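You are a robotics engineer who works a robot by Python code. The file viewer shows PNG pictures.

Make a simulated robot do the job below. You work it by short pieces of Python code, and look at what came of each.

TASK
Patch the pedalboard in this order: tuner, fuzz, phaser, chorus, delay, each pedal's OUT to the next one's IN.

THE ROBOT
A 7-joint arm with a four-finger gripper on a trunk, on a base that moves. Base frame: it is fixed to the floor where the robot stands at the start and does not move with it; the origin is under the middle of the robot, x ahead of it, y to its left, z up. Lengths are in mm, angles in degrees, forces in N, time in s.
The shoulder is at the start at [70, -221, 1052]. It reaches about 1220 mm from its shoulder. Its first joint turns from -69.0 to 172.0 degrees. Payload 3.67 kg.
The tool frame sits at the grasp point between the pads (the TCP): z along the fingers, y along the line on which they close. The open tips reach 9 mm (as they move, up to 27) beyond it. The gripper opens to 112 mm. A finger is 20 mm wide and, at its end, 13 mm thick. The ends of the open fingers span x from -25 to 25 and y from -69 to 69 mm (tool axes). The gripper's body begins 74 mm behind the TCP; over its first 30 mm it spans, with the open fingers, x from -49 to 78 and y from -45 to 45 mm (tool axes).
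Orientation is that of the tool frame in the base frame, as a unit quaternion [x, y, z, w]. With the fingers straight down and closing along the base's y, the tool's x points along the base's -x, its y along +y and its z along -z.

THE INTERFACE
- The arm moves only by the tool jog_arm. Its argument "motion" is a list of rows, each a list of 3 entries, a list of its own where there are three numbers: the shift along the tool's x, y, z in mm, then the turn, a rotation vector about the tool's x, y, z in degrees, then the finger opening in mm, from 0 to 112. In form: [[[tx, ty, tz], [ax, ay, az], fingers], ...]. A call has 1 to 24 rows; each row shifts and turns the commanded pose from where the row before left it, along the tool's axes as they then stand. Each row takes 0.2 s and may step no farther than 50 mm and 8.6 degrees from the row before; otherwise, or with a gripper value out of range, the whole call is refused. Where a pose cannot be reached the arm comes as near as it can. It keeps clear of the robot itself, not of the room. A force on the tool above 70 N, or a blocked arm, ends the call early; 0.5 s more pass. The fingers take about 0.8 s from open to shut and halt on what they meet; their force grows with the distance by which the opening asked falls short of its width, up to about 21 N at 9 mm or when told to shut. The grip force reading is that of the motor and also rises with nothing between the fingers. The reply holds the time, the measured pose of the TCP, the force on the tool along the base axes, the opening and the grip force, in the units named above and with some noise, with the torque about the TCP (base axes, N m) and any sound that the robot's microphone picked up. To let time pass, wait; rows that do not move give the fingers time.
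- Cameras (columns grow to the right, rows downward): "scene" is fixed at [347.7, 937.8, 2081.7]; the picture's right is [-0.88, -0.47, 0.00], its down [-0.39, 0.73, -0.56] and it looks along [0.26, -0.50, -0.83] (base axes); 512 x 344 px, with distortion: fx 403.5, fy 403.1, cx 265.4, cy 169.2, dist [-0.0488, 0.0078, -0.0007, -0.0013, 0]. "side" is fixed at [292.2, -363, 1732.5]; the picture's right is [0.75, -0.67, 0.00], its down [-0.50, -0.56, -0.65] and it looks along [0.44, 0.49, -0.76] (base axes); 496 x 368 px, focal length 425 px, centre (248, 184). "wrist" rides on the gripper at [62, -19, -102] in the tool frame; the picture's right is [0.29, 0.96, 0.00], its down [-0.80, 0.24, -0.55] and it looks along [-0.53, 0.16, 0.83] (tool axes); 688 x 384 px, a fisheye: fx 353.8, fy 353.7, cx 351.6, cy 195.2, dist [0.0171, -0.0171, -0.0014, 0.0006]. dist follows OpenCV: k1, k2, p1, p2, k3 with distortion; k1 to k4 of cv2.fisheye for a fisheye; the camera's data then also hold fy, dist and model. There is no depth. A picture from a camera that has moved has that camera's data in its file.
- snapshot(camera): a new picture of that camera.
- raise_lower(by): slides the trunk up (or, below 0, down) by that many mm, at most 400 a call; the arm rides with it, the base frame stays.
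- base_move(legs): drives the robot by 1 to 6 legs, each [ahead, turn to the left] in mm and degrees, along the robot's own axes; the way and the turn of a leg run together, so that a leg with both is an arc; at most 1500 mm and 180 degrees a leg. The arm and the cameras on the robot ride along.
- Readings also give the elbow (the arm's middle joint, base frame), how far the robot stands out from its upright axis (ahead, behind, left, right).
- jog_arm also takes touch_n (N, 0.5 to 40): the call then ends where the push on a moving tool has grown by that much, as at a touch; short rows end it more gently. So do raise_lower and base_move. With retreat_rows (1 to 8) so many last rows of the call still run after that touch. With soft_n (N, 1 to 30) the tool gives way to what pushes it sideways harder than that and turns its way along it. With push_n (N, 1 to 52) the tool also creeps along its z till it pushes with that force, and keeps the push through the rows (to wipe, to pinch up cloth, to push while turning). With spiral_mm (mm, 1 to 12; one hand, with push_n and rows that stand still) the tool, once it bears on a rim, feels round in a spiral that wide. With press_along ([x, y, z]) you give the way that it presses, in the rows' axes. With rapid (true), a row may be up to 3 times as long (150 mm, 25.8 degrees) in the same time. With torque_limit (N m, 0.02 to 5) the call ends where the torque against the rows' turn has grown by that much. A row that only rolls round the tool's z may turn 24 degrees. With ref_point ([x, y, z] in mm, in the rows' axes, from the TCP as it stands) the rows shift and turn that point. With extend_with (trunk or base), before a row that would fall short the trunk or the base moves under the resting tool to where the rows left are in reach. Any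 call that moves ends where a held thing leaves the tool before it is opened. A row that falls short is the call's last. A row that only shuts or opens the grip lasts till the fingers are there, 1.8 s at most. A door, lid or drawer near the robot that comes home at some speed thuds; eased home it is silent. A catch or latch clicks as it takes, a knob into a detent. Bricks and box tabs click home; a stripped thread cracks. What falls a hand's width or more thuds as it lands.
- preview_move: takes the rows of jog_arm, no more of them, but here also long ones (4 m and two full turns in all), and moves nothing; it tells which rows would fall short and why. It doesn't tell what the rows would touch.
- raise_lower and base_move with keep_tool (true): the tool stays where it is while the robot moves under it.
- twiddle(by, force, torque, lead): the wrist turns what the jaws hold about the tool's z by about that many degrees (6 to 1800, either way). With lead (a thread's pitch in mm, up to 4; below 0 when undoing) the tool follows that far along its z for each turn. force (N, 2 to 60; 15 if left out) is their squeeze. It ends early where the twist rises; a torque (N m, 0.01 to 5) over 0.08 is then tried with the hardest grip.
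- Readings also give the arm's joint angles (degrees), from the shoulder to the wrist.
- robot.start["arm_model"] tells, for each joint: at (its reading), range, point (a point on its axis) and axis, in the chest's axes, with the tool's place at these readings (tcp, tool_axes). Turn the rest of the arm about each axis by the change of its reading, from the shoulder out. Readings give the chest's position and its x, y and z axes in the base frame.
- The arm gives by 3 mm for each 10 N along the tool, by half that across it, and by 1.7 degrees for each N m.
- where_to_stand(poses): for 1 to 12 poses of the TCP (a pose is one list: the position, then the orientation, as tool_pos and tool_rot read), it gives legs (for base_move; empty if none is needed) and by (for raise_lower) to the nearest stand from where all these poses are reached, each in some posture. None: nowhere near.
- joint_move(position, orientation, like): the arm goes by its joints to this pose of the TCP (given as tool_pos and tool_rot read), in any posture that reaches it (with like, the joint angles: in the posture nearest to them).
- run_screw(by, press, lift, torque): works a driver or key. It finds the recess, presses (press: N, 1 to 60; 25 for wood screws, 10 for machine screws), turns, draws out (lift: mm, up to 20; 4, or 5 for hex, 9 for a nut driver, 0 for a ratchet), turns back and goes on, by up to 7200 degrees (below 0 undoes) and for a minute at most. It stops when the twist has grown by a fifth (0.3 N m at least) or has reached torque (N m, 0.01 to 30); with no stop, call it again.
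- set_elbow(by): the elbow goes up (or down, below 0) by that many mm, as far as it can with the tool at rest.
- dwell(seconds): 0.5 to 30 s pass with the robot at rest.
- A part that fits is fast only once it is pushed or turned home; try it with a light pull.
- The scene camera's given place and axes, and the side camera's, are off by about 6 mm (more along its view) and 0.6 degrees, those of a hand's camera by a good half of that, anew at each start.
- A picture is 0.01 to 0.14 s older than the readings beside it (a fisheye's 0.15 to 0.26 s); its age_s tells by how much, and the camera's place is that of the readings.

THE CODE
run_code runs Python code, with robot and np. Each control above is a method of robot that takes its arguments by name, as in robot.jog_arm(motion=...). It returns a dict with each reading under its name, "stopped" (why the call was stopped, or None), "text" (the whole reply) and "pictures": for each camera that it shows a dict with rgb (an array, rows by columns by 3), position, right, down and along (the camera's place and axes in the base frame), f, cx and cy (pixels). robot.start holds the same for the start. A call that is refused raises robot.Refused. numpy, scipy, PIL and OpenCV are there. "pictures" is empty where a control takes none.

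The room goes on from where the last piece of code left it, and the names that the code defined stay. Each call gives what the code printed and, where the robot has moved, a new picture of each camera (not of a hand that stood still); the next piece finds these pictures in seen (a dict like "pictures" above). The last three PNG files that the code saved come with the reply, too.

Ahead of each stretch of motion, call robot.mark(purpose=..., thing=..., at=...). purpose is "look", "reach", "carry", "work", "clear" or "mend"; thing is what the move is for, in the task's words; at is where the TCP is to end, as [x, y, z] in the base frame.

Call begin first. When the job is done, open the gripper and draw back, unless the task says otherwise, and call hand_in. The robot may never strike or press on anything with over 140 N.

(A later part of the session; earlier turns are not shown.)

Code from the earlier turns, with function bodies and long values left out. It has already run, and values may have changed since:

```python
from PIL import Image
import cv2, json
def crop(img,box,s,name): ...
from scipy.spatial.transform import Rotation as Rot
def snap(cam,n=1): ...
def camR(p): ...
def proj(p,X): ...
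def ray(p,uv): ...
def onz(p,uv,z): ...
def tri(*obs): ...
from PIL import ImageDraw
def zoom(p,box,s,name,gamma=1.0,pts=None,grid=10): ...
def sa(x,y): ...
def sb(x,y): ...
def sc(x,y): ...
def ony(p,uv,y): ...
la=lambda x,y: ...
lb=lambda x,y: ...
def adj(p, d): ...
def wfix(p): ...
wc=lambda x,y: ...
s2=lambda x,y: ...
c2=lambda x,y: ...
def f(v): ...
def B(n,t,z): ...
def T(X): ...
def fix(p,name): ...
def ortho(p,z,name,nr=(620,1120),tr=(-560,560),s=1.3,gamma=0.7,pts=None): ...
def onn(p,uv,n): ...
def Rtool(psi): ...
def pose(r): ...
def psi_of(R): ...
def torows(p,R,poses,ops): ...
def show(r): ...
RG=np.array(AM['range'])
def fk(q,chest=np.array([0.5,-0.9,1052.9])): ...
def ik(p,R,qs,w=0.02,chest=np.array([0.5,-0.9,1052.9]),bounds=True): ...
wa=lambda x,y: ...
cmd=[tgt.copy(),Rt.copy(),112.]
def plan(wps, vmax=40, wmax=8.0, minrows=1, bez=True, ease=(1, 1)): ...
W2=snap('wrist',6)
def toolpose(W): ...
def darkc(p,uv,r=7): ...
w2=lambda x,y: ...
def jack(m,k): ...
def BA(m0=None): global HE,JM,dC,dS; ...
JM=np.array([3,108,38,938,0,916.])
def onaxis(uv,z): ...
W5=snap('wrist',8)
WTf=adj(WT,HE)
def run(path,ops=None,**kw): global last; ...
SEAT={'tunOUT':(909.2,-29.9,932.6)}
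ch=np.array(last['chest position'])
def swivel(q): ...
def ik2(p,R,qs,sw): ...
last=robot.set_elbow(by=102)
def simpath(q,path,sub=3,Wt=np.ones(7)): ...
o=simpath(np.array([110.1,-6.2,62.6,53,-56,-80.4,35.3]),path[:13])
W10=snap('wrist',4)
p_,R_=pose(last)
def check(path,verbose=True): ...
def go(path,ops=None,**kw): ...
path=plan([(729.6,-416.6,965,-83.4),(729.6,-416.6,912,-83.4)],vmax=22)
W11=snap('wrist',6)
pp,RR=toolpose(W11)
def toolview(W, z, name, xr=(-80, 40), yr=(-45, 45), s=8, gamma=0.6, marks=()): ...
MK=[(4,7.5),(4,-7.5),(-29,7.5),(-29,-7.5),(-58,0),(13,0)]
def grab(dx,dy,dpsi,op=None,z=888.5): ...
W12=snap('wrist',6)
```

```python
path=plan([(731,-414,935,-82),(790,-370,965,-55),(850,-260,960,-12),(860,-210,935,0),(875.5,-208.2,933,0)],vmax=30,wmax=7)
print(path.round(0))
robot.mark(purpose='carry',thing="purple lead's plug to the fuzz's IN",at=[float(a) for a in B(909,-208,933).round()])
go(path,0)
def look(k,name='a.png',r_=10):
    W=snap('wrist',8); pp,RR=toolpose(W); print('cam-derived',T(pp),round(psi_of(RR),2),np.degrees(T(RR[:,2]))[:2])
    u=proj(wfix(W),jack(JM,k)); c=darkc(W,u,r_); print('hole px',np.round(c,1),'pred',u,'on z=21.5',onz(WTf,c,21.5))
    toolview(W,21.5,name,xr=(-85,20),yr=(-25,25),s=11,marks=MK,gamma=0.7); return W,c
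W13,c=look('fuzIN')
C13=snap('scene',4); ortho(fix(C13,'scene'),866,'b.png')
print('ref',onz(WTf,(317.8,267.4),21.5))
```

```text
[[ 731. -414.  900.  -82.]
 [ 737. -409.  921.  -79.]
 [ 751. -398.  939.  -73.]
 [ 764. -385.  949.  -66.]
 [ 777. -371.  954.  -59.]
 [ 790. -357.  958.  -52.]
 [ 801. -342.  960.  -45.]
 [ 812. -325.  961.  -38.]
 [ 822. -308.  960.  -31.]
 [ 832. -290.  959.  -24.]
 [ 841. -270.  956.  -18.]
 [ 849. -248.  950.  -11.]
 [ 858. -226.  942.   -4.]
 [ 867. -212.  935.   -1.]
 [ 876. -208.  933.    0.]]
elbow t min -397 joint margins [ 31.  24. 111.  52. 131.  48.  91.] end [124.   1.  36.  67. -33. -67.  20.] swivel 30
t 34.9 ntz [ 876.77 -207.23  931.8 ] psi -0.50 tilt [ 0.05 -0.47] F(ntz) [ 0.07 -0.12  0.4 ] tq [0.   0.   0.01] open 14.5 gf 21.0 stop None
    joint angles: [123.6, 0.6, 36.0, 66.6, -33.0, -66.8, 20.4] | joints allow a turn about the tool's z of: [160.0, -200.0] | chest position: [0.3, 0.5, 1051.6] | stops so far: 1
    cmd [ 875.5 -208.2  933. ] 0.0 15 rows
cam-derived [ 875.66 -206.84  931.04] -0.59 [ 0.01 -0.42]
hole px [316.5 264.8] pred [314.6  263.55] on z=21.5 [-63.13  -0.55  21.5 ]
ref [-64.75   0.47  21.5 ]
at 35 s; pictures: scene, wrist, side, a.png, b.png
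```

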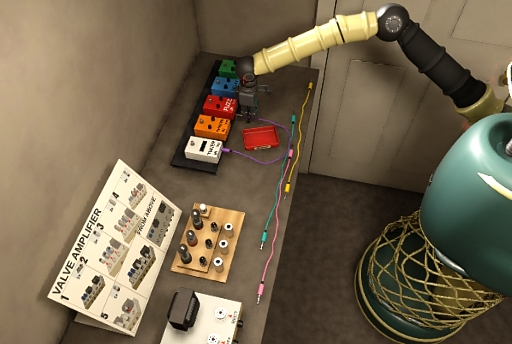

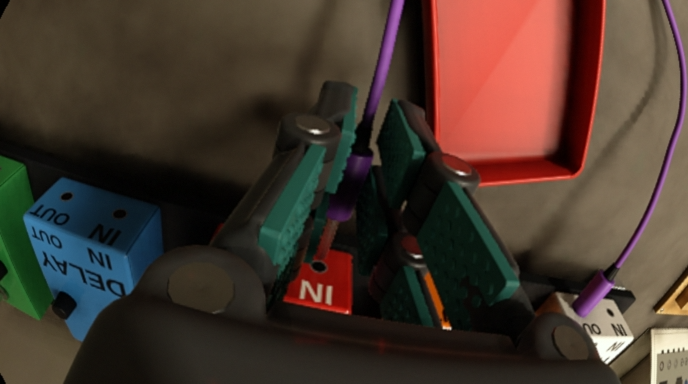

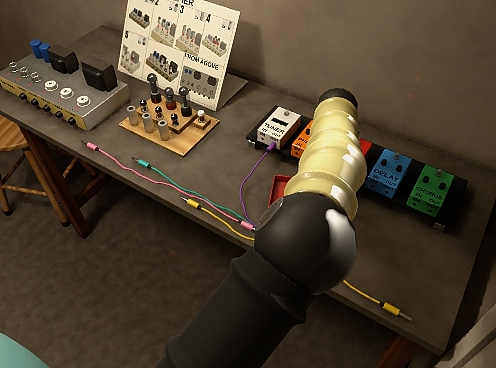

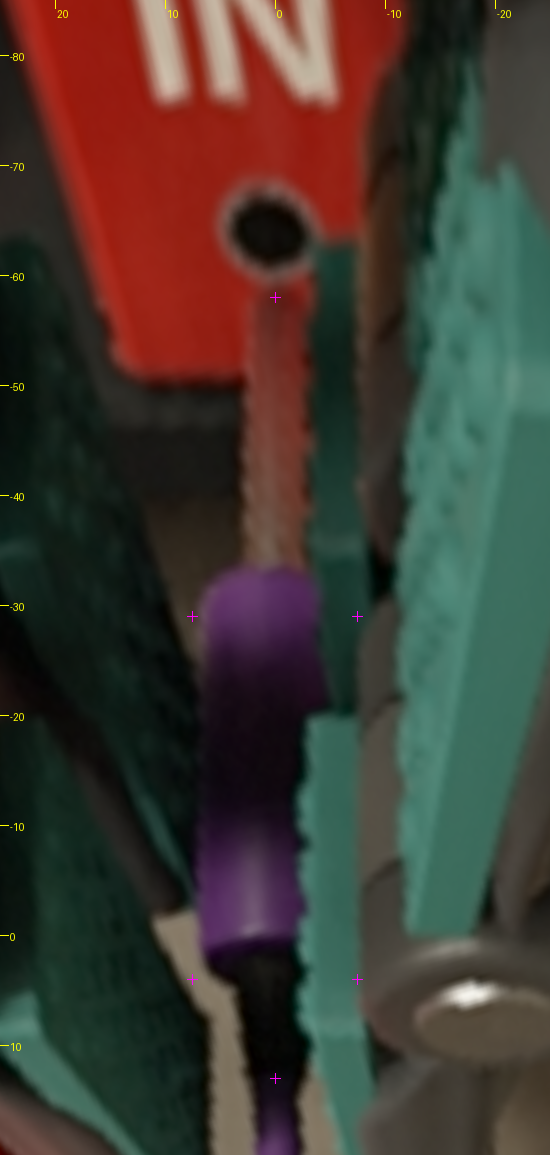

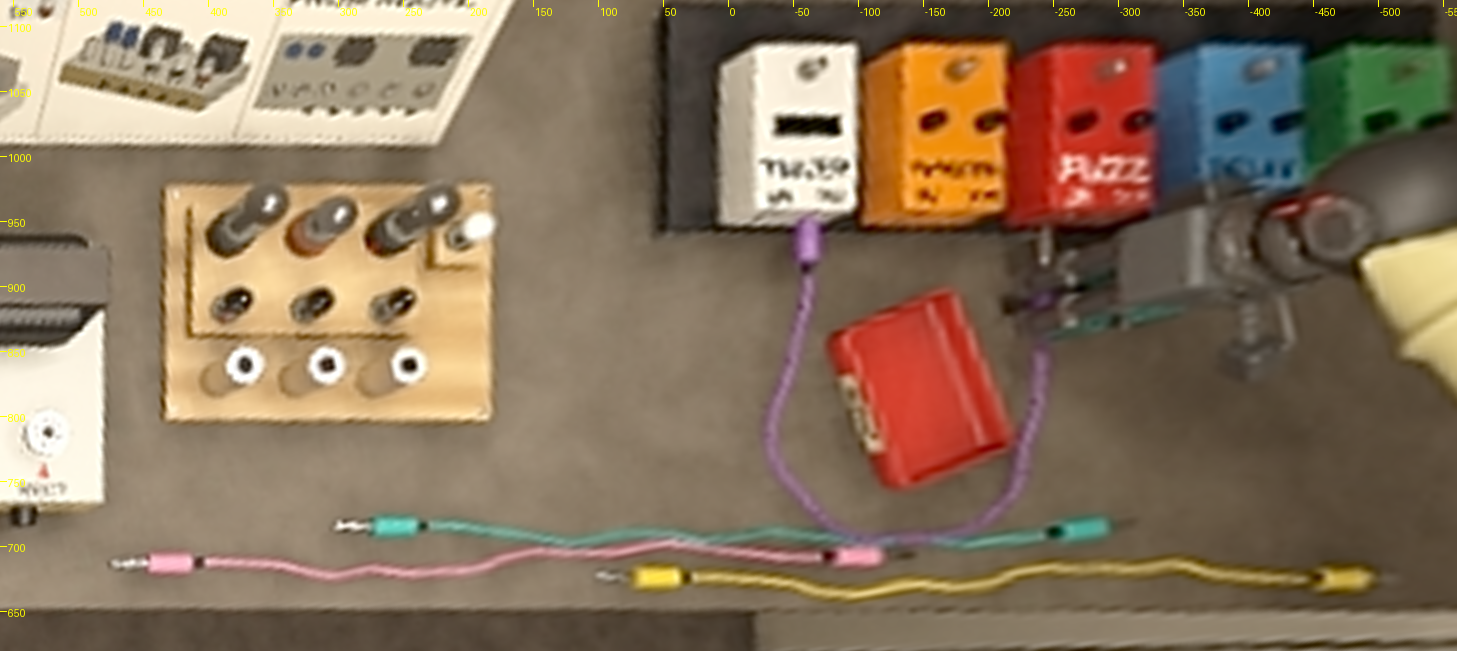

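```python
def sync(W):
    pp,RR=toolpose(W); p_,R_=pose(last)
    cmd[0]=(pp+p_)/2; cmd[1]=Rot.from_matrix([RR,RR,R_]).mean().as_matrix(); print('cmd now',T(cmd[0]),round(psi_of(cmd[1]),2))
sync(W13)
robot.mark(purpose='work',thing="purple plug into the fuzz's IN",at=[float(a) for a in B(910,-207.2,933).round()])
def enter(t,z,psi=0,nend=894):
    n0=T(cmd[0])[0]; ns=[n0+2,n0+4,n0+6,n0+8,n0+10.5,n0+14,nend]
    return go([(n,t,z,psi) for n in ns],0,touch_n=7)
def home(t,z,psi=0,nend=915):
    n0=T(cmd[0])[0]; ns=list(np.arange(n0+3.5,nend-4,3.5))+[nend-3,nend-1.3,nend]
    return run([(n,t,z,psi) for n in ns],0,touch_n=26)
r=enter(-207.2,933)
if not r['stopped']:
    r=home(-207.2,933,nend=915.5)
W14=snap('wrist',4); toolview(W14,21.5,'a.png',xr=(-85,20),yr=(-25,25),s=9,marks=MK,gamma=0.55)
```

```text
cmd now [ 876.22 -207.03  931.42] -0.56
elbow t min -341 joint margins [ 47.  23. 111.  61. 131.  46. 152.] end [122.  -0.  36.  63. -33. -69.  19.] swivel 30
t 36.7 ntz [ 893.69 -206.95  933.5 ] psi 0.31 tilt [-0.23  0.03] F(ntz) [-3.09 -0.99  1.9 ] tq [-0.04 -0.01 -0.03] open 14.5 gf 20.3 stop None
    joint angles: [121.8, -0.2, 36.4, 62.4, -32.5, -68.8, 18.2] | joints allow a turn about the tool's z of: [170.0, -200.0] | chest position: [0.2, 0.5, 1051.7] | stops so far: 1
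    cmd [ 894.  -207.2  933. ] 0.0 7 rows
t 38.3 ntz [ 910.14 -207.27  933.6 ] psi 0.20 tilt [-0.91  0.13] F(ntz) [-22.17  -0.44   0.3 ] tq [-0.01  0.37 -0.06] open 14.5 gf 20.6 stop None
    joint angles: [119.5, -1.7, 36.3, 57.0, -31.8, -71.8, 16.6] | joints allow a turn about the tool's z of: [170.0, -200.0] | chest position: [-1.6, -0.6, 1052.5] | heard: snap | stops so far: 1
    cmd [ 915.5 -207.2  933. ] 0.0 7 rows
at 38 s; pictures: scene, wrist, side, a.png
```

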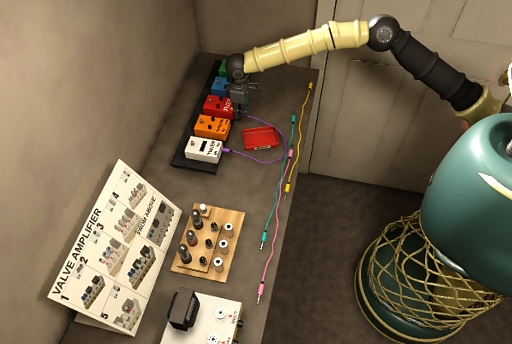

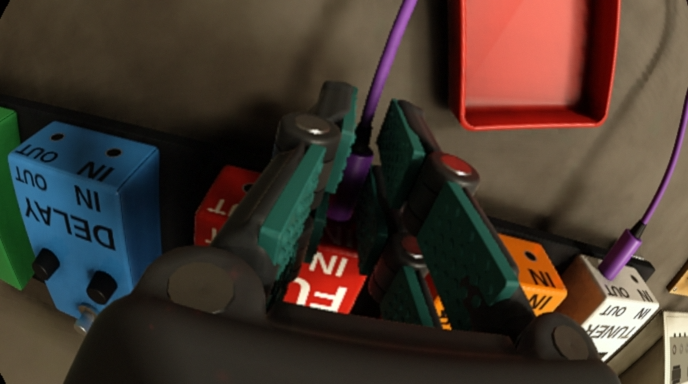

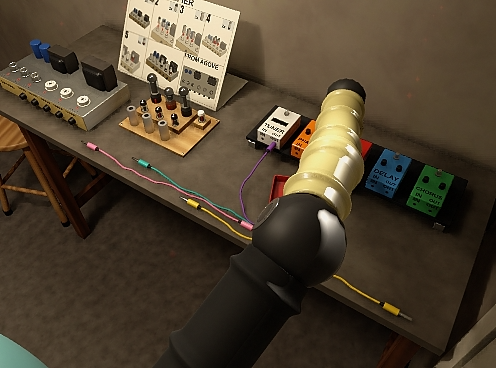

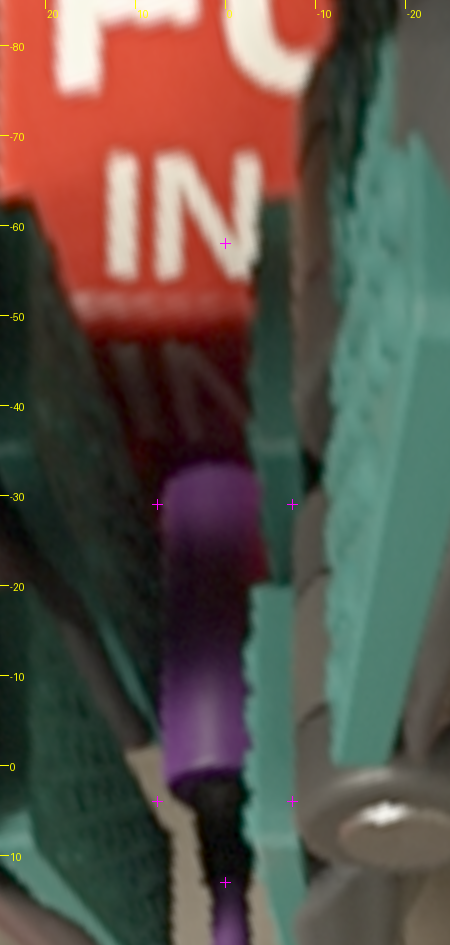

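```python
def pull(n,t,z,psi=0):
    return run([(n+2.5,t,z,psi),(n,t,z,psi),(n,t,z,psi),(n,t,z,psi)],0)
r=pull(908.5,-207.2,933.2)
C15=snap('scene',8); ortho(fix(C15,'scene'),867,'a.png'); ortho(fix(C15,'scene'),867,'b.png',nr=(650,790),tr=(-330,-30),s=4.5)
```

```text
t 39.2 ntz [ 909.09 -208.01  932.3 ] psi 0.20 tilt [0. 0.] F(ntz) [ 3.46 -2.44  0.5 ] tq [-0.06 -0.04 -0.1 ] open 14.5 gf 20.4 stop None
    mean force: [2.38, -1.39, 0.25] | joint angles: [120.1, -1.0, 36.9, 58.5, -32.9, -70.6, 17.4] | joints allow a turn about the tool's z of: [170.0, -200.0] | chest position: [0.6, 0.4, 1051.1] | stops so far: 1
    cmd [ 908.5 -207.2  933.2] 0.0 4 rows
at 39 s; pictures: scene, wrist, side, a.png, b.png
```

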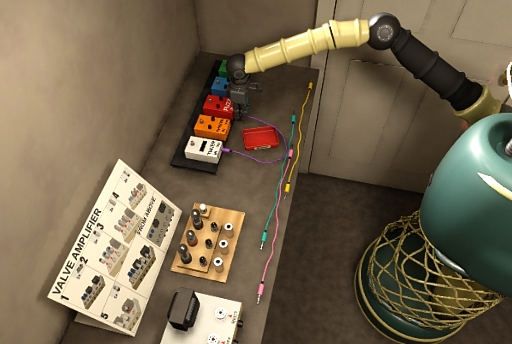

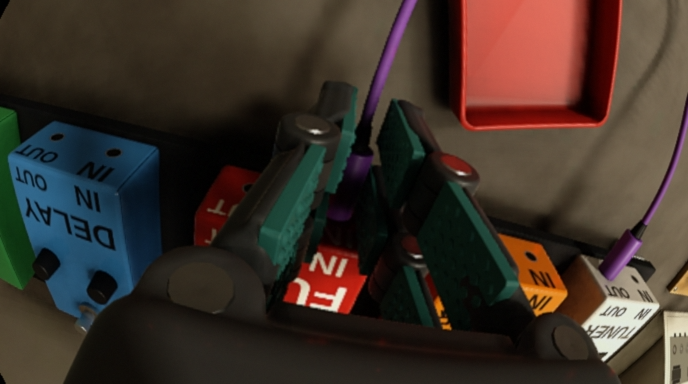

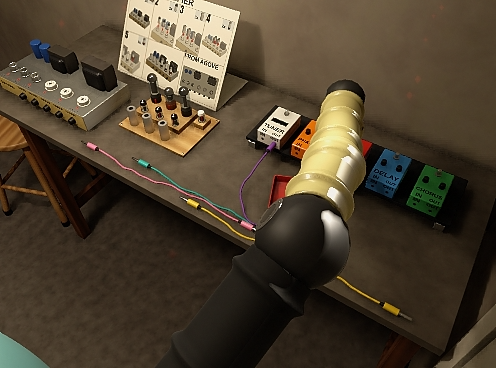

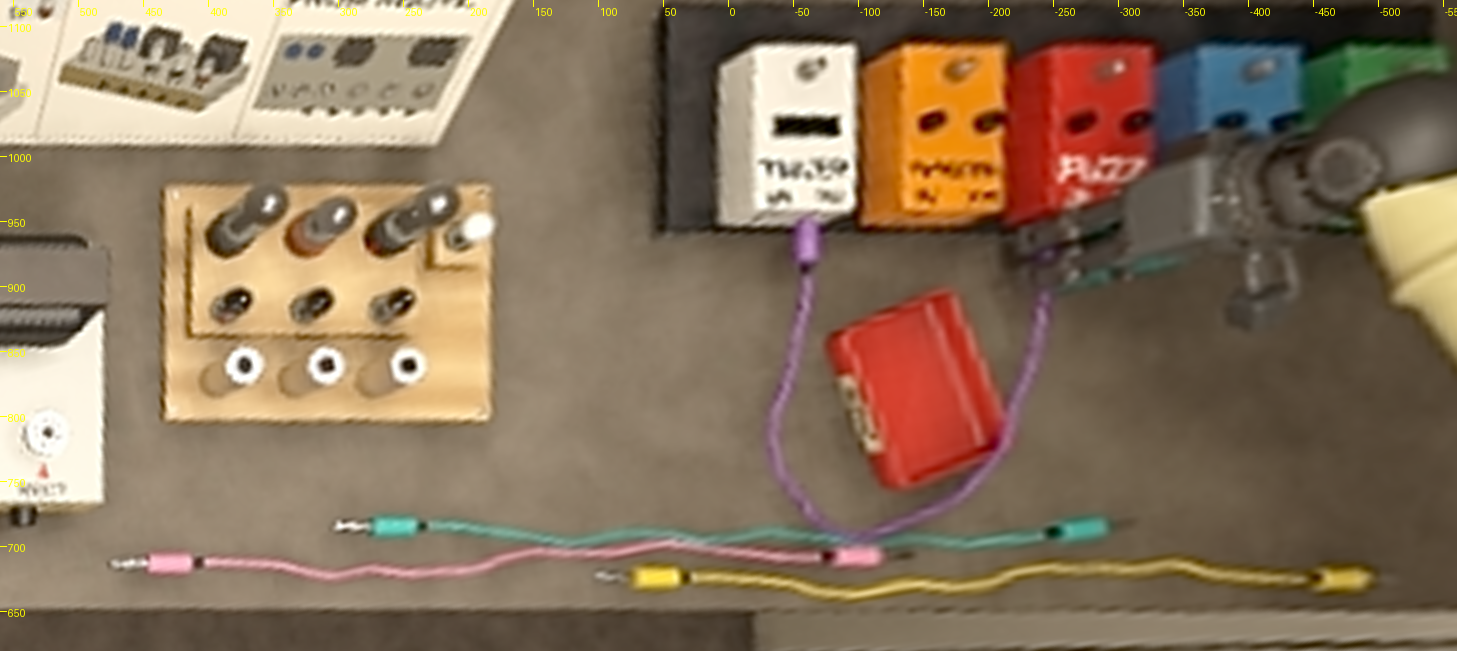

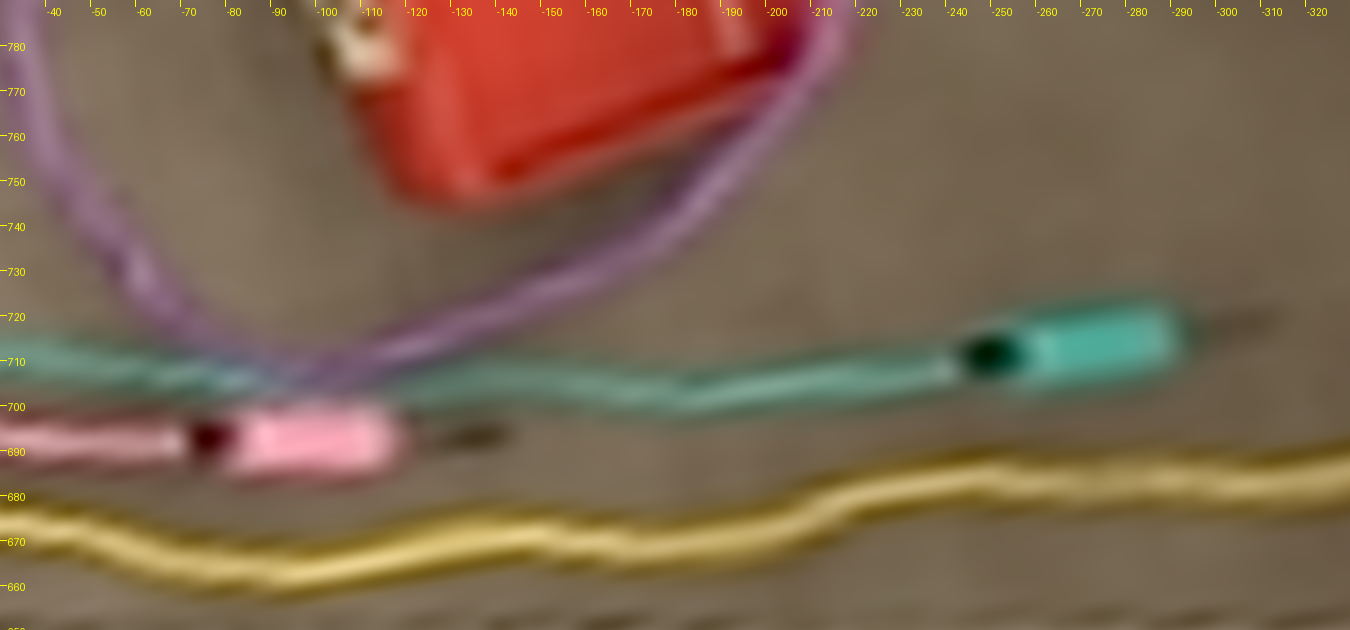

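```python
SEAT['fuzIN']=(909.3,-207.6,933.0)
def release(op=23):
    q=T(cmd[0]); ps=psi_of(cmd[1])
    return run([(q[0],q[1],q[2],ps)],op)
robot.mark(purpose='clear',thing="purple plug in the fuzz's IN",at=[float(a) for a in B(903,-207,965).round()])
release()
path=plan([(907,-207.2,970,0),(870,-215,1000,-12),(750,-255,995,-70),(712.8,-260,960,-83.5),(712.8,-260,912,-83.5)],vmax=36,wmax=7.5)
print(path.round(0))
robot.mark(purpose='reach',thing="teal lead's first plug",at=[float(a) for a in B(712.8,-260,888.5).round()])
go(path,23)
def hover(name='a.png',xr=(-80,60),yr=(-50,50)):
    W=snap('wrist',6); pp,RR=toolpose(W); print('cam-derived',T(pp),round(psi_of(RR),2),np.degrees(T(RR[:,2]))[:2])
    z=(pp[2]+last['tool_pos'][2]+cmd[0][2])/3
    toolview(W,z-867.0,name,xr=xr,yr=yr,marks=MK); return W
W16=hover()
```

```text
t 40.0 ntz [ 909.07 -208.11  931.9 ] psi 0.20 tilt [0. 0.] F(ntz) [-0.78  0.54 -0.1 ] tq [ 0.02  0.02 -0.01] open 22.9 gf 0.1 stop None
    mean force: [1.07, -0.26, 0.16] | joint angles: [120.0, -1.0, 36.9, 58.4, -32.9, -70.6, 17.4] | joints allow a turn about the tool's z of: [170.0, -200.0] | chest position: [0.2, 0.4, 1051.1] | stops so far: 1
    cmd [ 908.5 -207.2  933.2] 0.0 1 rows
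[[ 907. -207.  947.   -0.]
 [ 897. -210.  971.   -4.]
 [ 878. -214.  986.  -11.]
 [ 860. -219.  991.  -18.]
 [ 844. -224.  994.  -25.]
 [ 828. -229.  996.  -33.]
 [ 812. -234.  996.  -40.]
 [ 797. -239.  994.  -47.]
 [ 781. -244.  992.  -55.]
 [ 765. -248.  988.  -62.]
 [ 749. -253.  982.  -69.]
 [ 731. -257.  970.  -76.]
 [ 717. -259.  944.  -82.]
 [ 713. -260.  923.  -83.]
 [ 713. -260.  912.  -84.]]
elbow t min -341 joint margins [ 26.  22. 110.  46. 131.  43.  80.] end [142.  -1.  17.  98. -13. -46.  92.] swivel 10
t 43.6 ntz [ 714.03 -261.31  911.2 ] psi -83.31 tilt [0.03 0.32] F(ntz) [ 0.33 -1.03  0.9 ] tq [-0.01  0.02 -0.02] open 22.9 gf 0.2 stop None
    joint angles: [142.2, -1.1, 17.5, 98.0, -13.3, -46.1, 91.3] | joints allow a turn about the tool's z of: [70.0, -300.0] | chest position: [0.2, 0.4, 1051.3] | stops so far: 1
    cmd [ 712.8 -260.   912. ] -83.5 15 rows
cam-derived [ 713.59 -261.19  910.31] -83.48 [0.15 0.39]
at 44 s; pictures: scene, wrist, side, a.png
```

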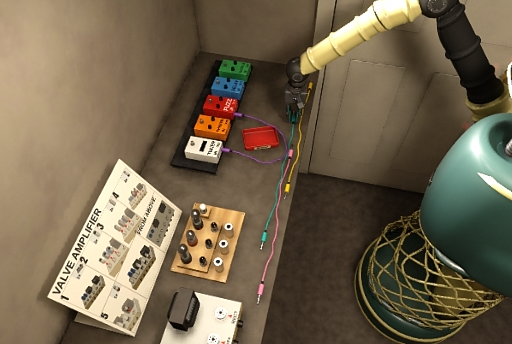

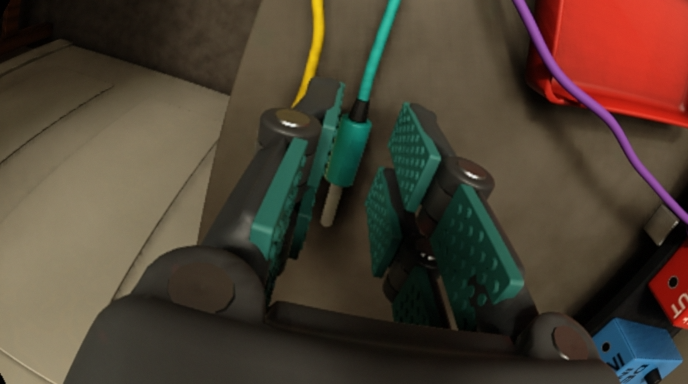

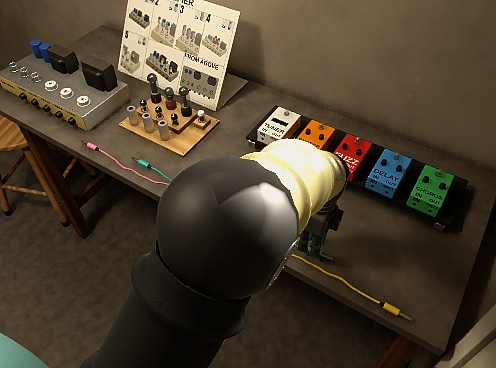

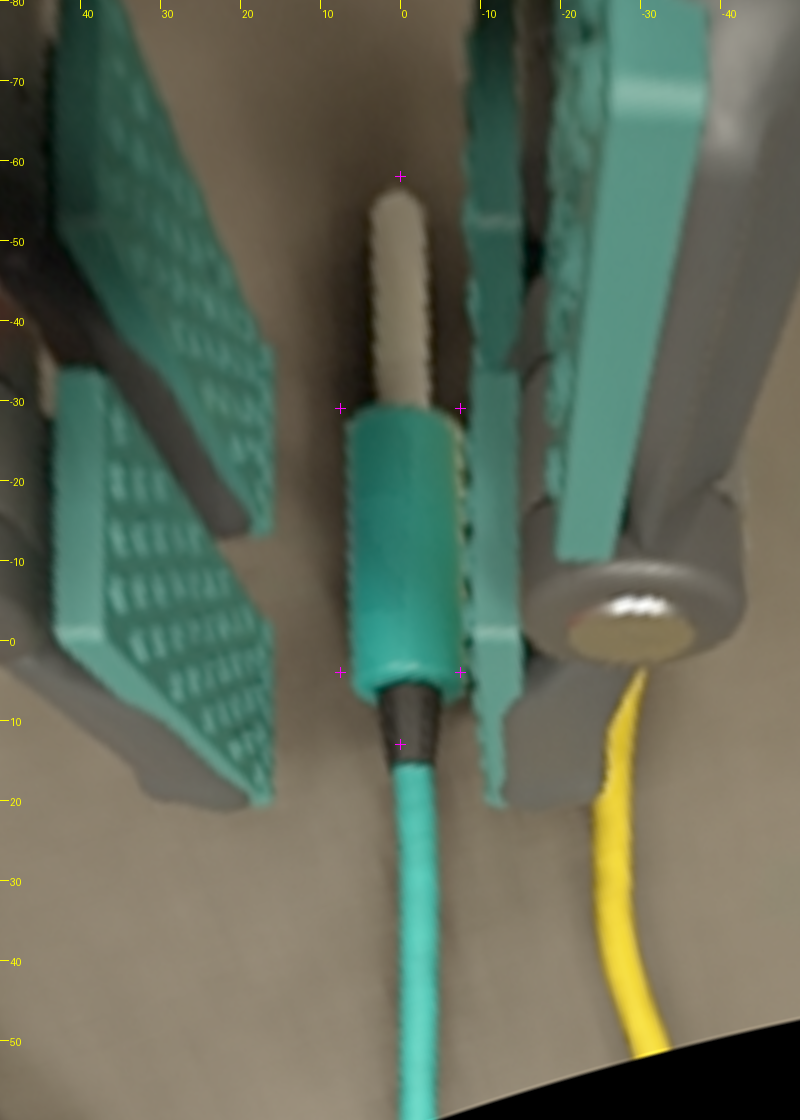

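```python
def sync(W,w=0.7):
    pp,RR=toolpose(W); p_,R_=pose(last)
    cmd[0]=(1-w)*cmd[0]+w*(pp+p_)/2; cmd[1]=Rot.from_matrix([cmd[1],RR,R_]).mean(weights=[1-w,w*.65,w*.35]).as_matrix(); print('cmd now',T(cmd[0]),round(psi_of(cmd[1]),2))
sync(W16)
grab(2.8,0.0,1.2)
W17=snap('wrist',6); toolview(W17,21.5,'a.png',marks=MK,gamma=0.5)
```

```text
cmd now [ 713.51 -260.88  911.13] -83.45
elbow t min -304 joint margins [ 28.  21. 129.  46. 150.  70.  81.] end [141.  -2.  17.  98. -14. -44.  91.] swivel 10
t 45.3 ntz [ 712.27 -258.    890.  ] psi -82.07 tilt [-0.1  -0.24] F(ntz) [-0.16  0.15  0.  ] tq [0.02 0.01 0.  ] open 22.9 gf 0.2 stop None
    joint angles: [140.8, -1.9, 17.2, 98.5, -13.8, -44.0, 90.7] | joints allow a turn about the tool's z of: [60.0, -300.0] | chest position: [0.2, 0.5, 1051.3] | stops so far: 1
    cmd [ 713.19 -258.1   888.5 ] -82.25 4 rows
t 45.8 ntz [ 712.41 -258.25  889.7 ] psi -82.07 tilt [-0.1  -0.24] F(ntz) [ 0.06 -0.54  0.9 ] tq [ 0.   -0.02 -0.01] open 14.5 gf 20.3 stop None
    mean force: [-0.25, 0.15, 0.17] | joint angles: [140.8, -1.9, 17.2, 98.4, -13.8, -44.0, 90.7] | joints allow a turn about the tool's z of: [60.0, -300.0] | chest position: [0.2, 0.4, 1051.3] | stops so far: 1
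    cmd [ 713.19 -258.1   888.5 ] -82.25 1 rows
at 46 s; pictures: scene, wrist, side, a.png
```

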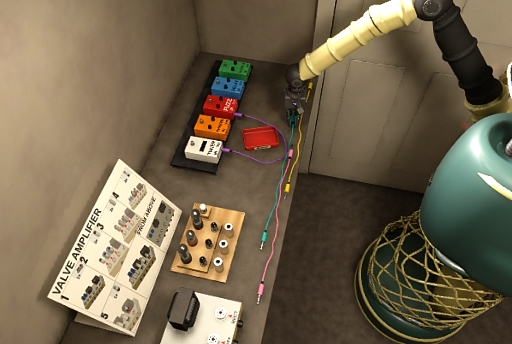

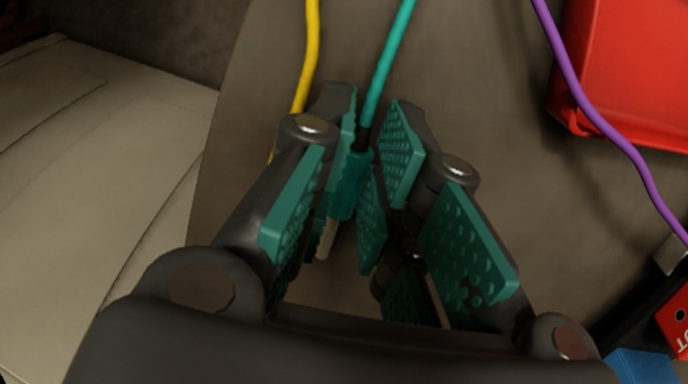

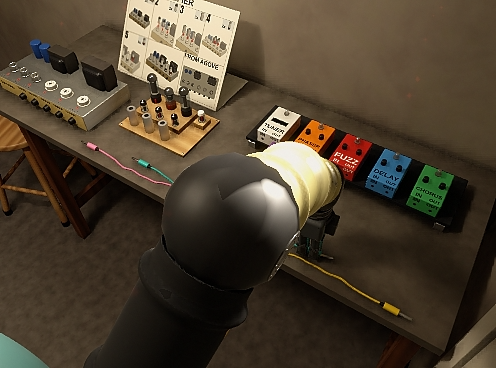

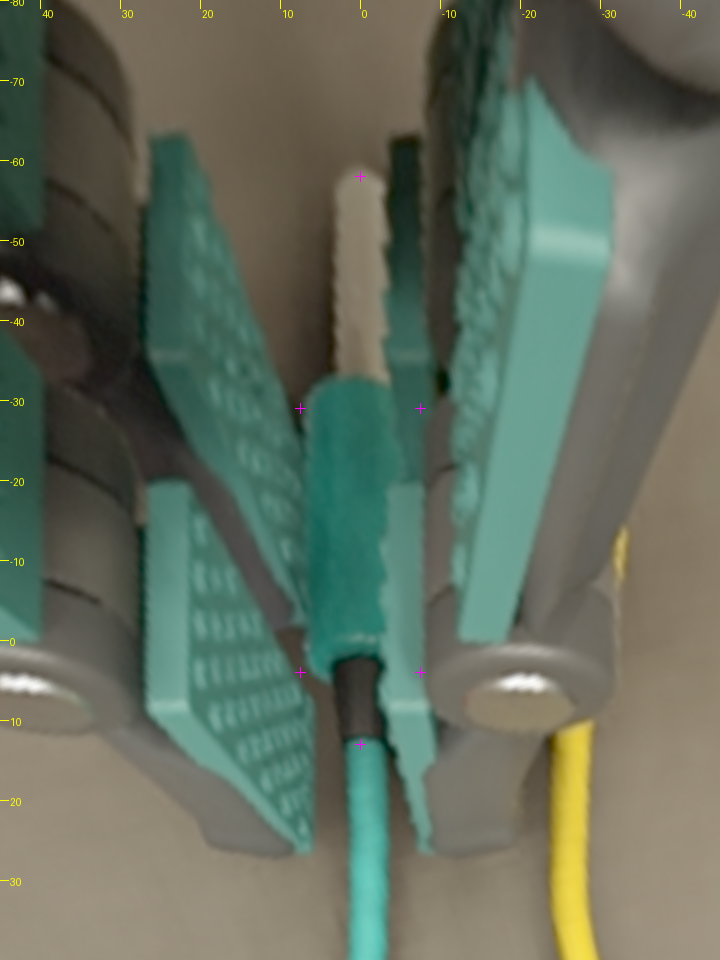

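```python
cmd[0]=B(712.6,-257.9,889.4)
path=plan([(714,-258,950,-82),(740,-265,1040,-62),(835,-262,1040,-8),(852,-247,965,0),(860,-245.8,936,0),(875.5,-245.8,933.5,0)],vmax=32,wmax=7.5)
print(path.round(0))
robot.mark(purpose='carry',thing="teal lead's plug to the fuzz's OUT",at=[float(a) for a in B(909,-245.8,933.5).round()])
go(path,0)
W18,c=look('fuzOUT')
C18=snap('scene',4); ortho(fix(C18,'scene'),866,'b.png')
```

```text
[[ 713. -258.  901.  -82.]
 [ 715. -258.  925.  -81.]
 [ 720. -259.  955.  -78.]
 [ 729. -261.  984.  -71.]
 [ 739. -262. 1005.  -64.]
 [ 751. -263. 1019.  -57.]
 [ 763. -263. 1028.  -50.]
 [ 775. -263. 1033.  -43.]
 [ 787. -263. 1036.  -36.]
 [ 799. -262. 1036.  -28.]
 [ 812. -261. 1032.  -21.]
 [ 825. -259. 1025.  -14.]
 [ 838. -256. 1008.   -7.]
 [ 849. -251.  980.   -2.]
 [ 856. -247.  953.   -0.]
 [ 867. -246.  937.   -0.]
 [ 876. -246.  934.    0.]]
elbow t min -378 joint margins [ 25.  21. 111.  46. 129.  45.  81.] end [123.   4.  36.  67. -35. -67.  18.] swivel 32
t 50.3 ntz [ 876.39 -242.89  935.  ] psi 0.20 tilt [-0.26 -0.2 ] F(ntz) [ 0.36  0.52 -0.5 ] tq [-0.02  0.01 -0.02] open 14.5 gf 20.9 stop None
    joint angles: [123.3, 3.4, 36.1, 66.4, -34.3, -67.7, 17.9] | joints allow a turn about the tool's z of: [180.0, -200.0] | chest position: [1.1, 0.2, 1050.4] | stops so far: 1
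    cmd [ 875.5 -245.8  933.5] 0.0 17 rows
cam-derived [ 877.54 -244.56  932.28] 0.04 [-0.17 -0.28]
hole px [313.4 256.6] pred [313.29 258.97] on z=21.5 [-58.16  -3.26  21.5 ]
at 50 s; pictures: scene, wrist, side, a.png, b.png
```

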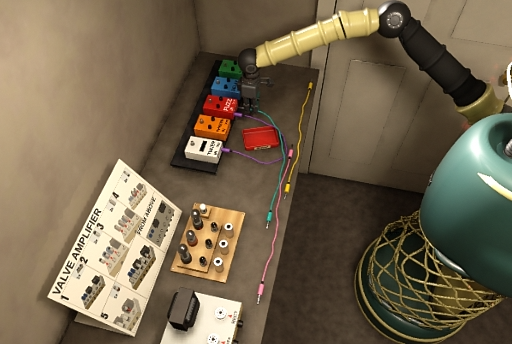

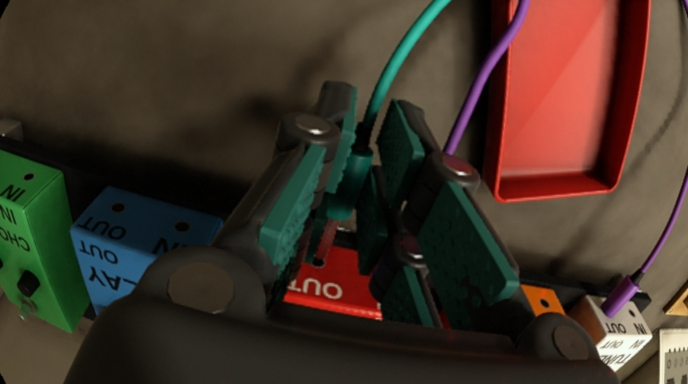

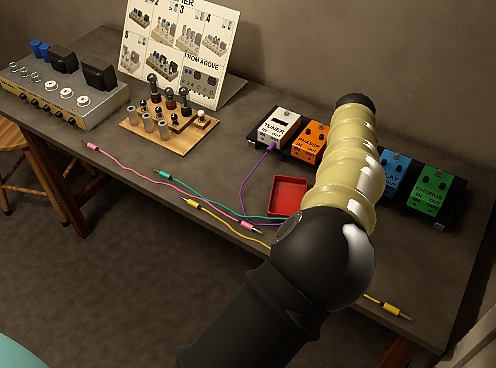

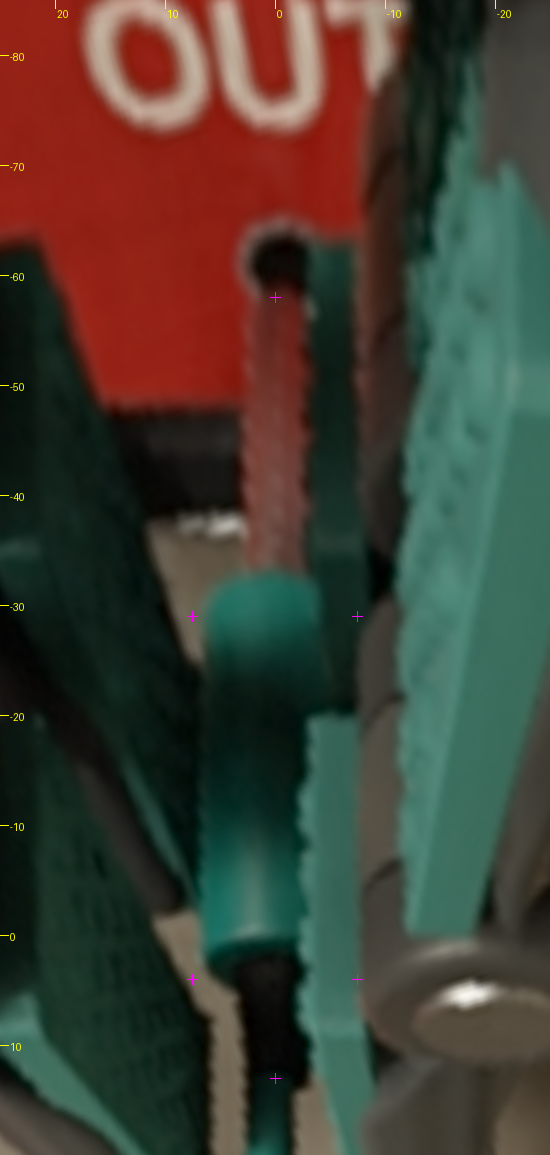

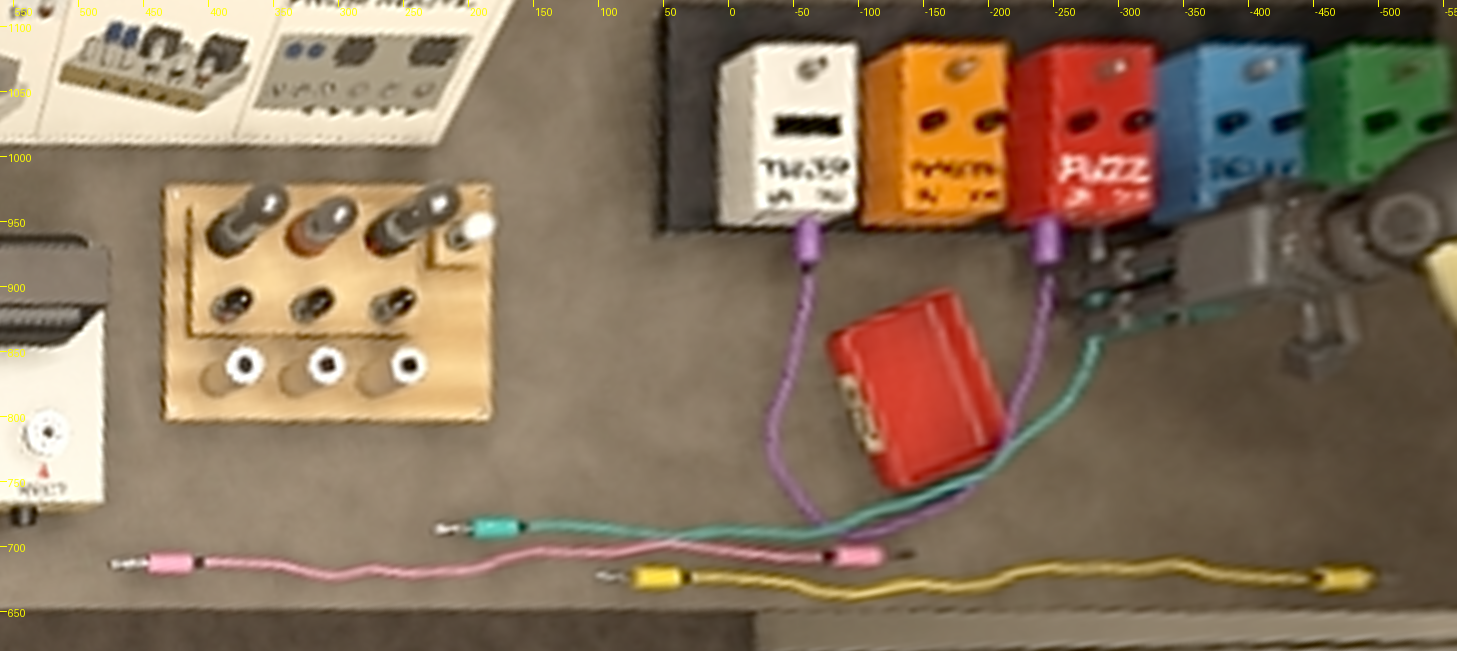

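```python
robot.mark(purpose='work',thing="teal plug into the fuzz's OUT",at=[float(a) for a in B(910,-245.6,933.4).round()])
r=enter(-246.4,933.3,nend=893)
if not r['stopped']:
    r=home(-246.4,933.3,nend=914)
    if 'snap' in r['text']:
        r=pull(T(r['tool_pos'])[0]-2.6,-246.4,933.3)
W19=snap('wrist',4); toolview(W19,21.5,'a.png',xr=(-85,20),yr=(-25,25),s=9,marks=MK,gamma=0.55)
C19=snap('scene',8); S19=snap('side',6); ortho(fix(C19,'scene'),867,'b.png',nr=(650,790),tr=(-150,250),s=3.5); ortho(fix(S19,'side'),867,'c.png',nr=(650,790),tr=(-150,250),s=3.5)
```

```text
elbow t min -366 joint margins [ 47.  26. 111.  61. 130.  46. 154.] end [122.   3.  36.  63. -34. -69.  17.] swivel 32
t 52.5 ntz [ 893.38 -244.92  934.4 ] psi -0.27 tilt [ 0.42 -0.29] F(ntz) [ 2.54 -1.66  0.9 ] tq [-0.07 -0.13 -0.16] open 14.5 gf 20.7 stop stopped in row 7: the force on the tool changed by as much as was asked; the commanded pose now lies on the row's line, as far along as the tool got
    joint angles: [121.6, 2.7, 36.8, 62.9, -34.9, -69.0, 17.7] | joints allow a turn about the tool's z of: [180.0, -200.0] | chest position: [1.1, 0.0, 1050.6] | stops so far: 1 | stopped in row 7: the force on the tool changed by as much as was asked; the commanded pose now lies on the row's line, as far along as the tool got
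    cmd [ 893.  -246.4  933.3] 0.0 7 rows
at 53 s; pictures: scene, wrist, side, a.png, b.png, c.png
```

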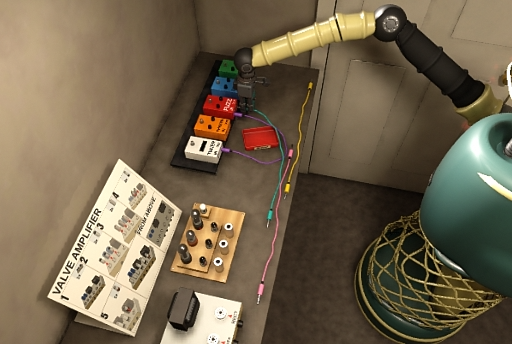

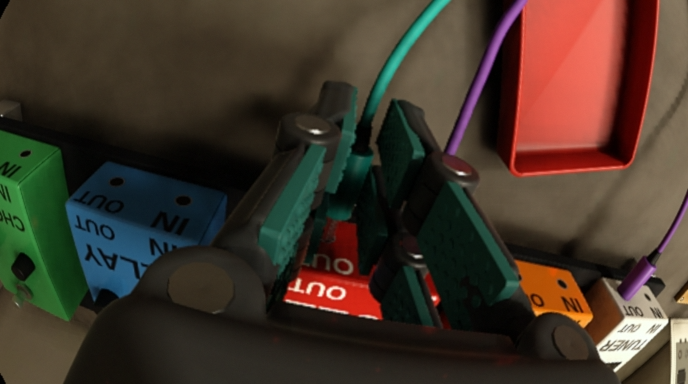

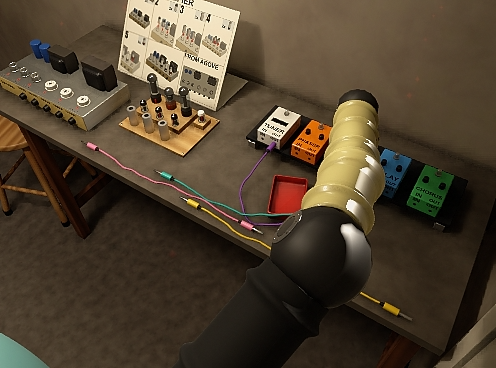

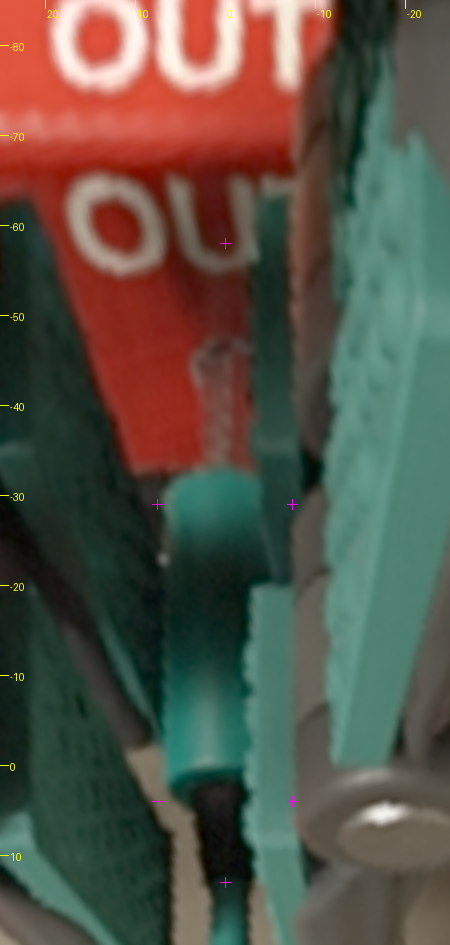

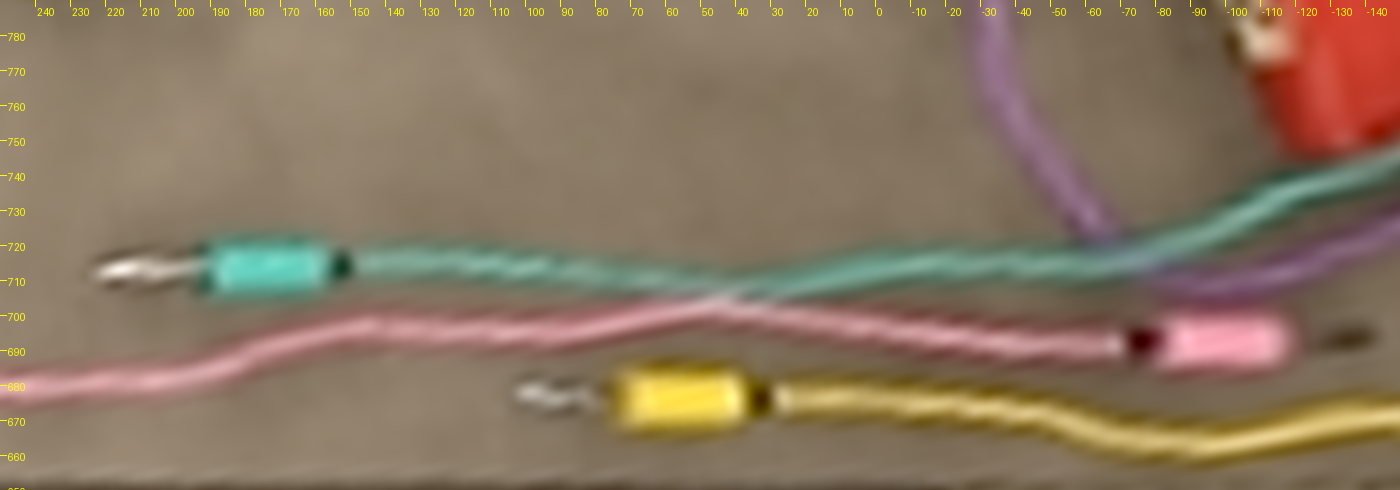

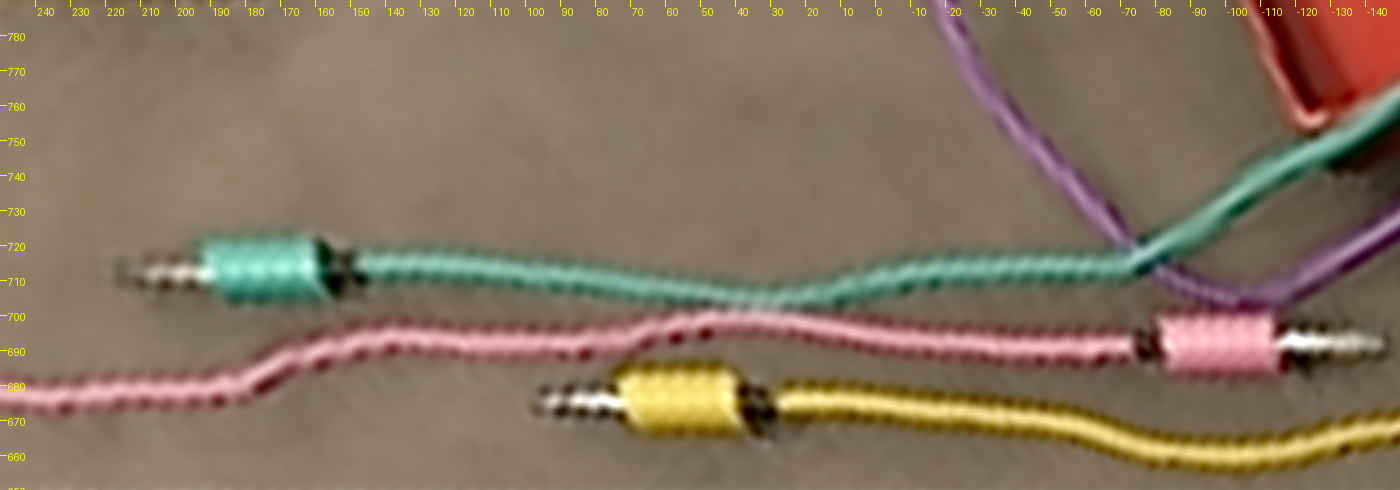

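```python
cmd[0]=B(892.6,-246.4,933.3)
r=home(-246.8,933.5,nend=914.5)
if 'snap' in r['text']:
    r=pull(T(r['tool_pos'])[0]-2.6,-246.8,933.5)
W19=snap('wrist',4); toolview(W19,21.5,'a.png',xr=(-85,20),yr=(-25,25),s=9,marks=MK,gamma=0.55)
C19=snap('scene',8); S19=snap('side',6); ortho(fix(C19,'scene'),867,'b.png',nr=(650,790),tr=(-150,250),s=3.5); ortho(fix(S19,'side'),867,'c.png',nr=(650,790),tr=(-150,250),s=3.5)
```

```text
t 54.4 ntz [ 910.04 -245.2   934.4 ] psi 0.08 tilt [-0.4  -0.41] F(ntz) [-13.53  -1.87   1.8 ] tq [-0.05  0.15 -0.1 ] open 14.5 gf 20.6 stop None
    joint angles: [119.4, 1.1, 36.9, 57.6, -34.3, -71.8, 15.7] | joints allow a turn about the tool's z of: [180.0, -200.0] | chest position: [0.2, -1.8, 1050.2] | heard: snap | stops so far: 1
    cmd [ 914.5 -246.8  933.5] 0.0 8 rows
t 55.3 ntz [ 909.16 -244.63  933.2 ] psi -0.03 tilt [ 0.42 -0.29] F(ntz) [ 7.8  -1.81  1.7 ] tq [-0.04 -0.2  -0.11] open 14.5 gf 20.8 stop None
    mean force: [7.44, 0.0, 1.44] | joint angles: [120.0, 1.5, 36.7, 59.0, -34.5, -70.4, 16.2] | joints allow a turn about the tool's z of: [180.0, -200.0] | chest position: [-0.2, 0.4, 1050.2] | stops so far: 1
    cmd [ 907.44 -246.8   933.5 ] 0.0 4 rows
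at 55 s; pictures: scene, wrist, side, a.png, b.png, c.png
```

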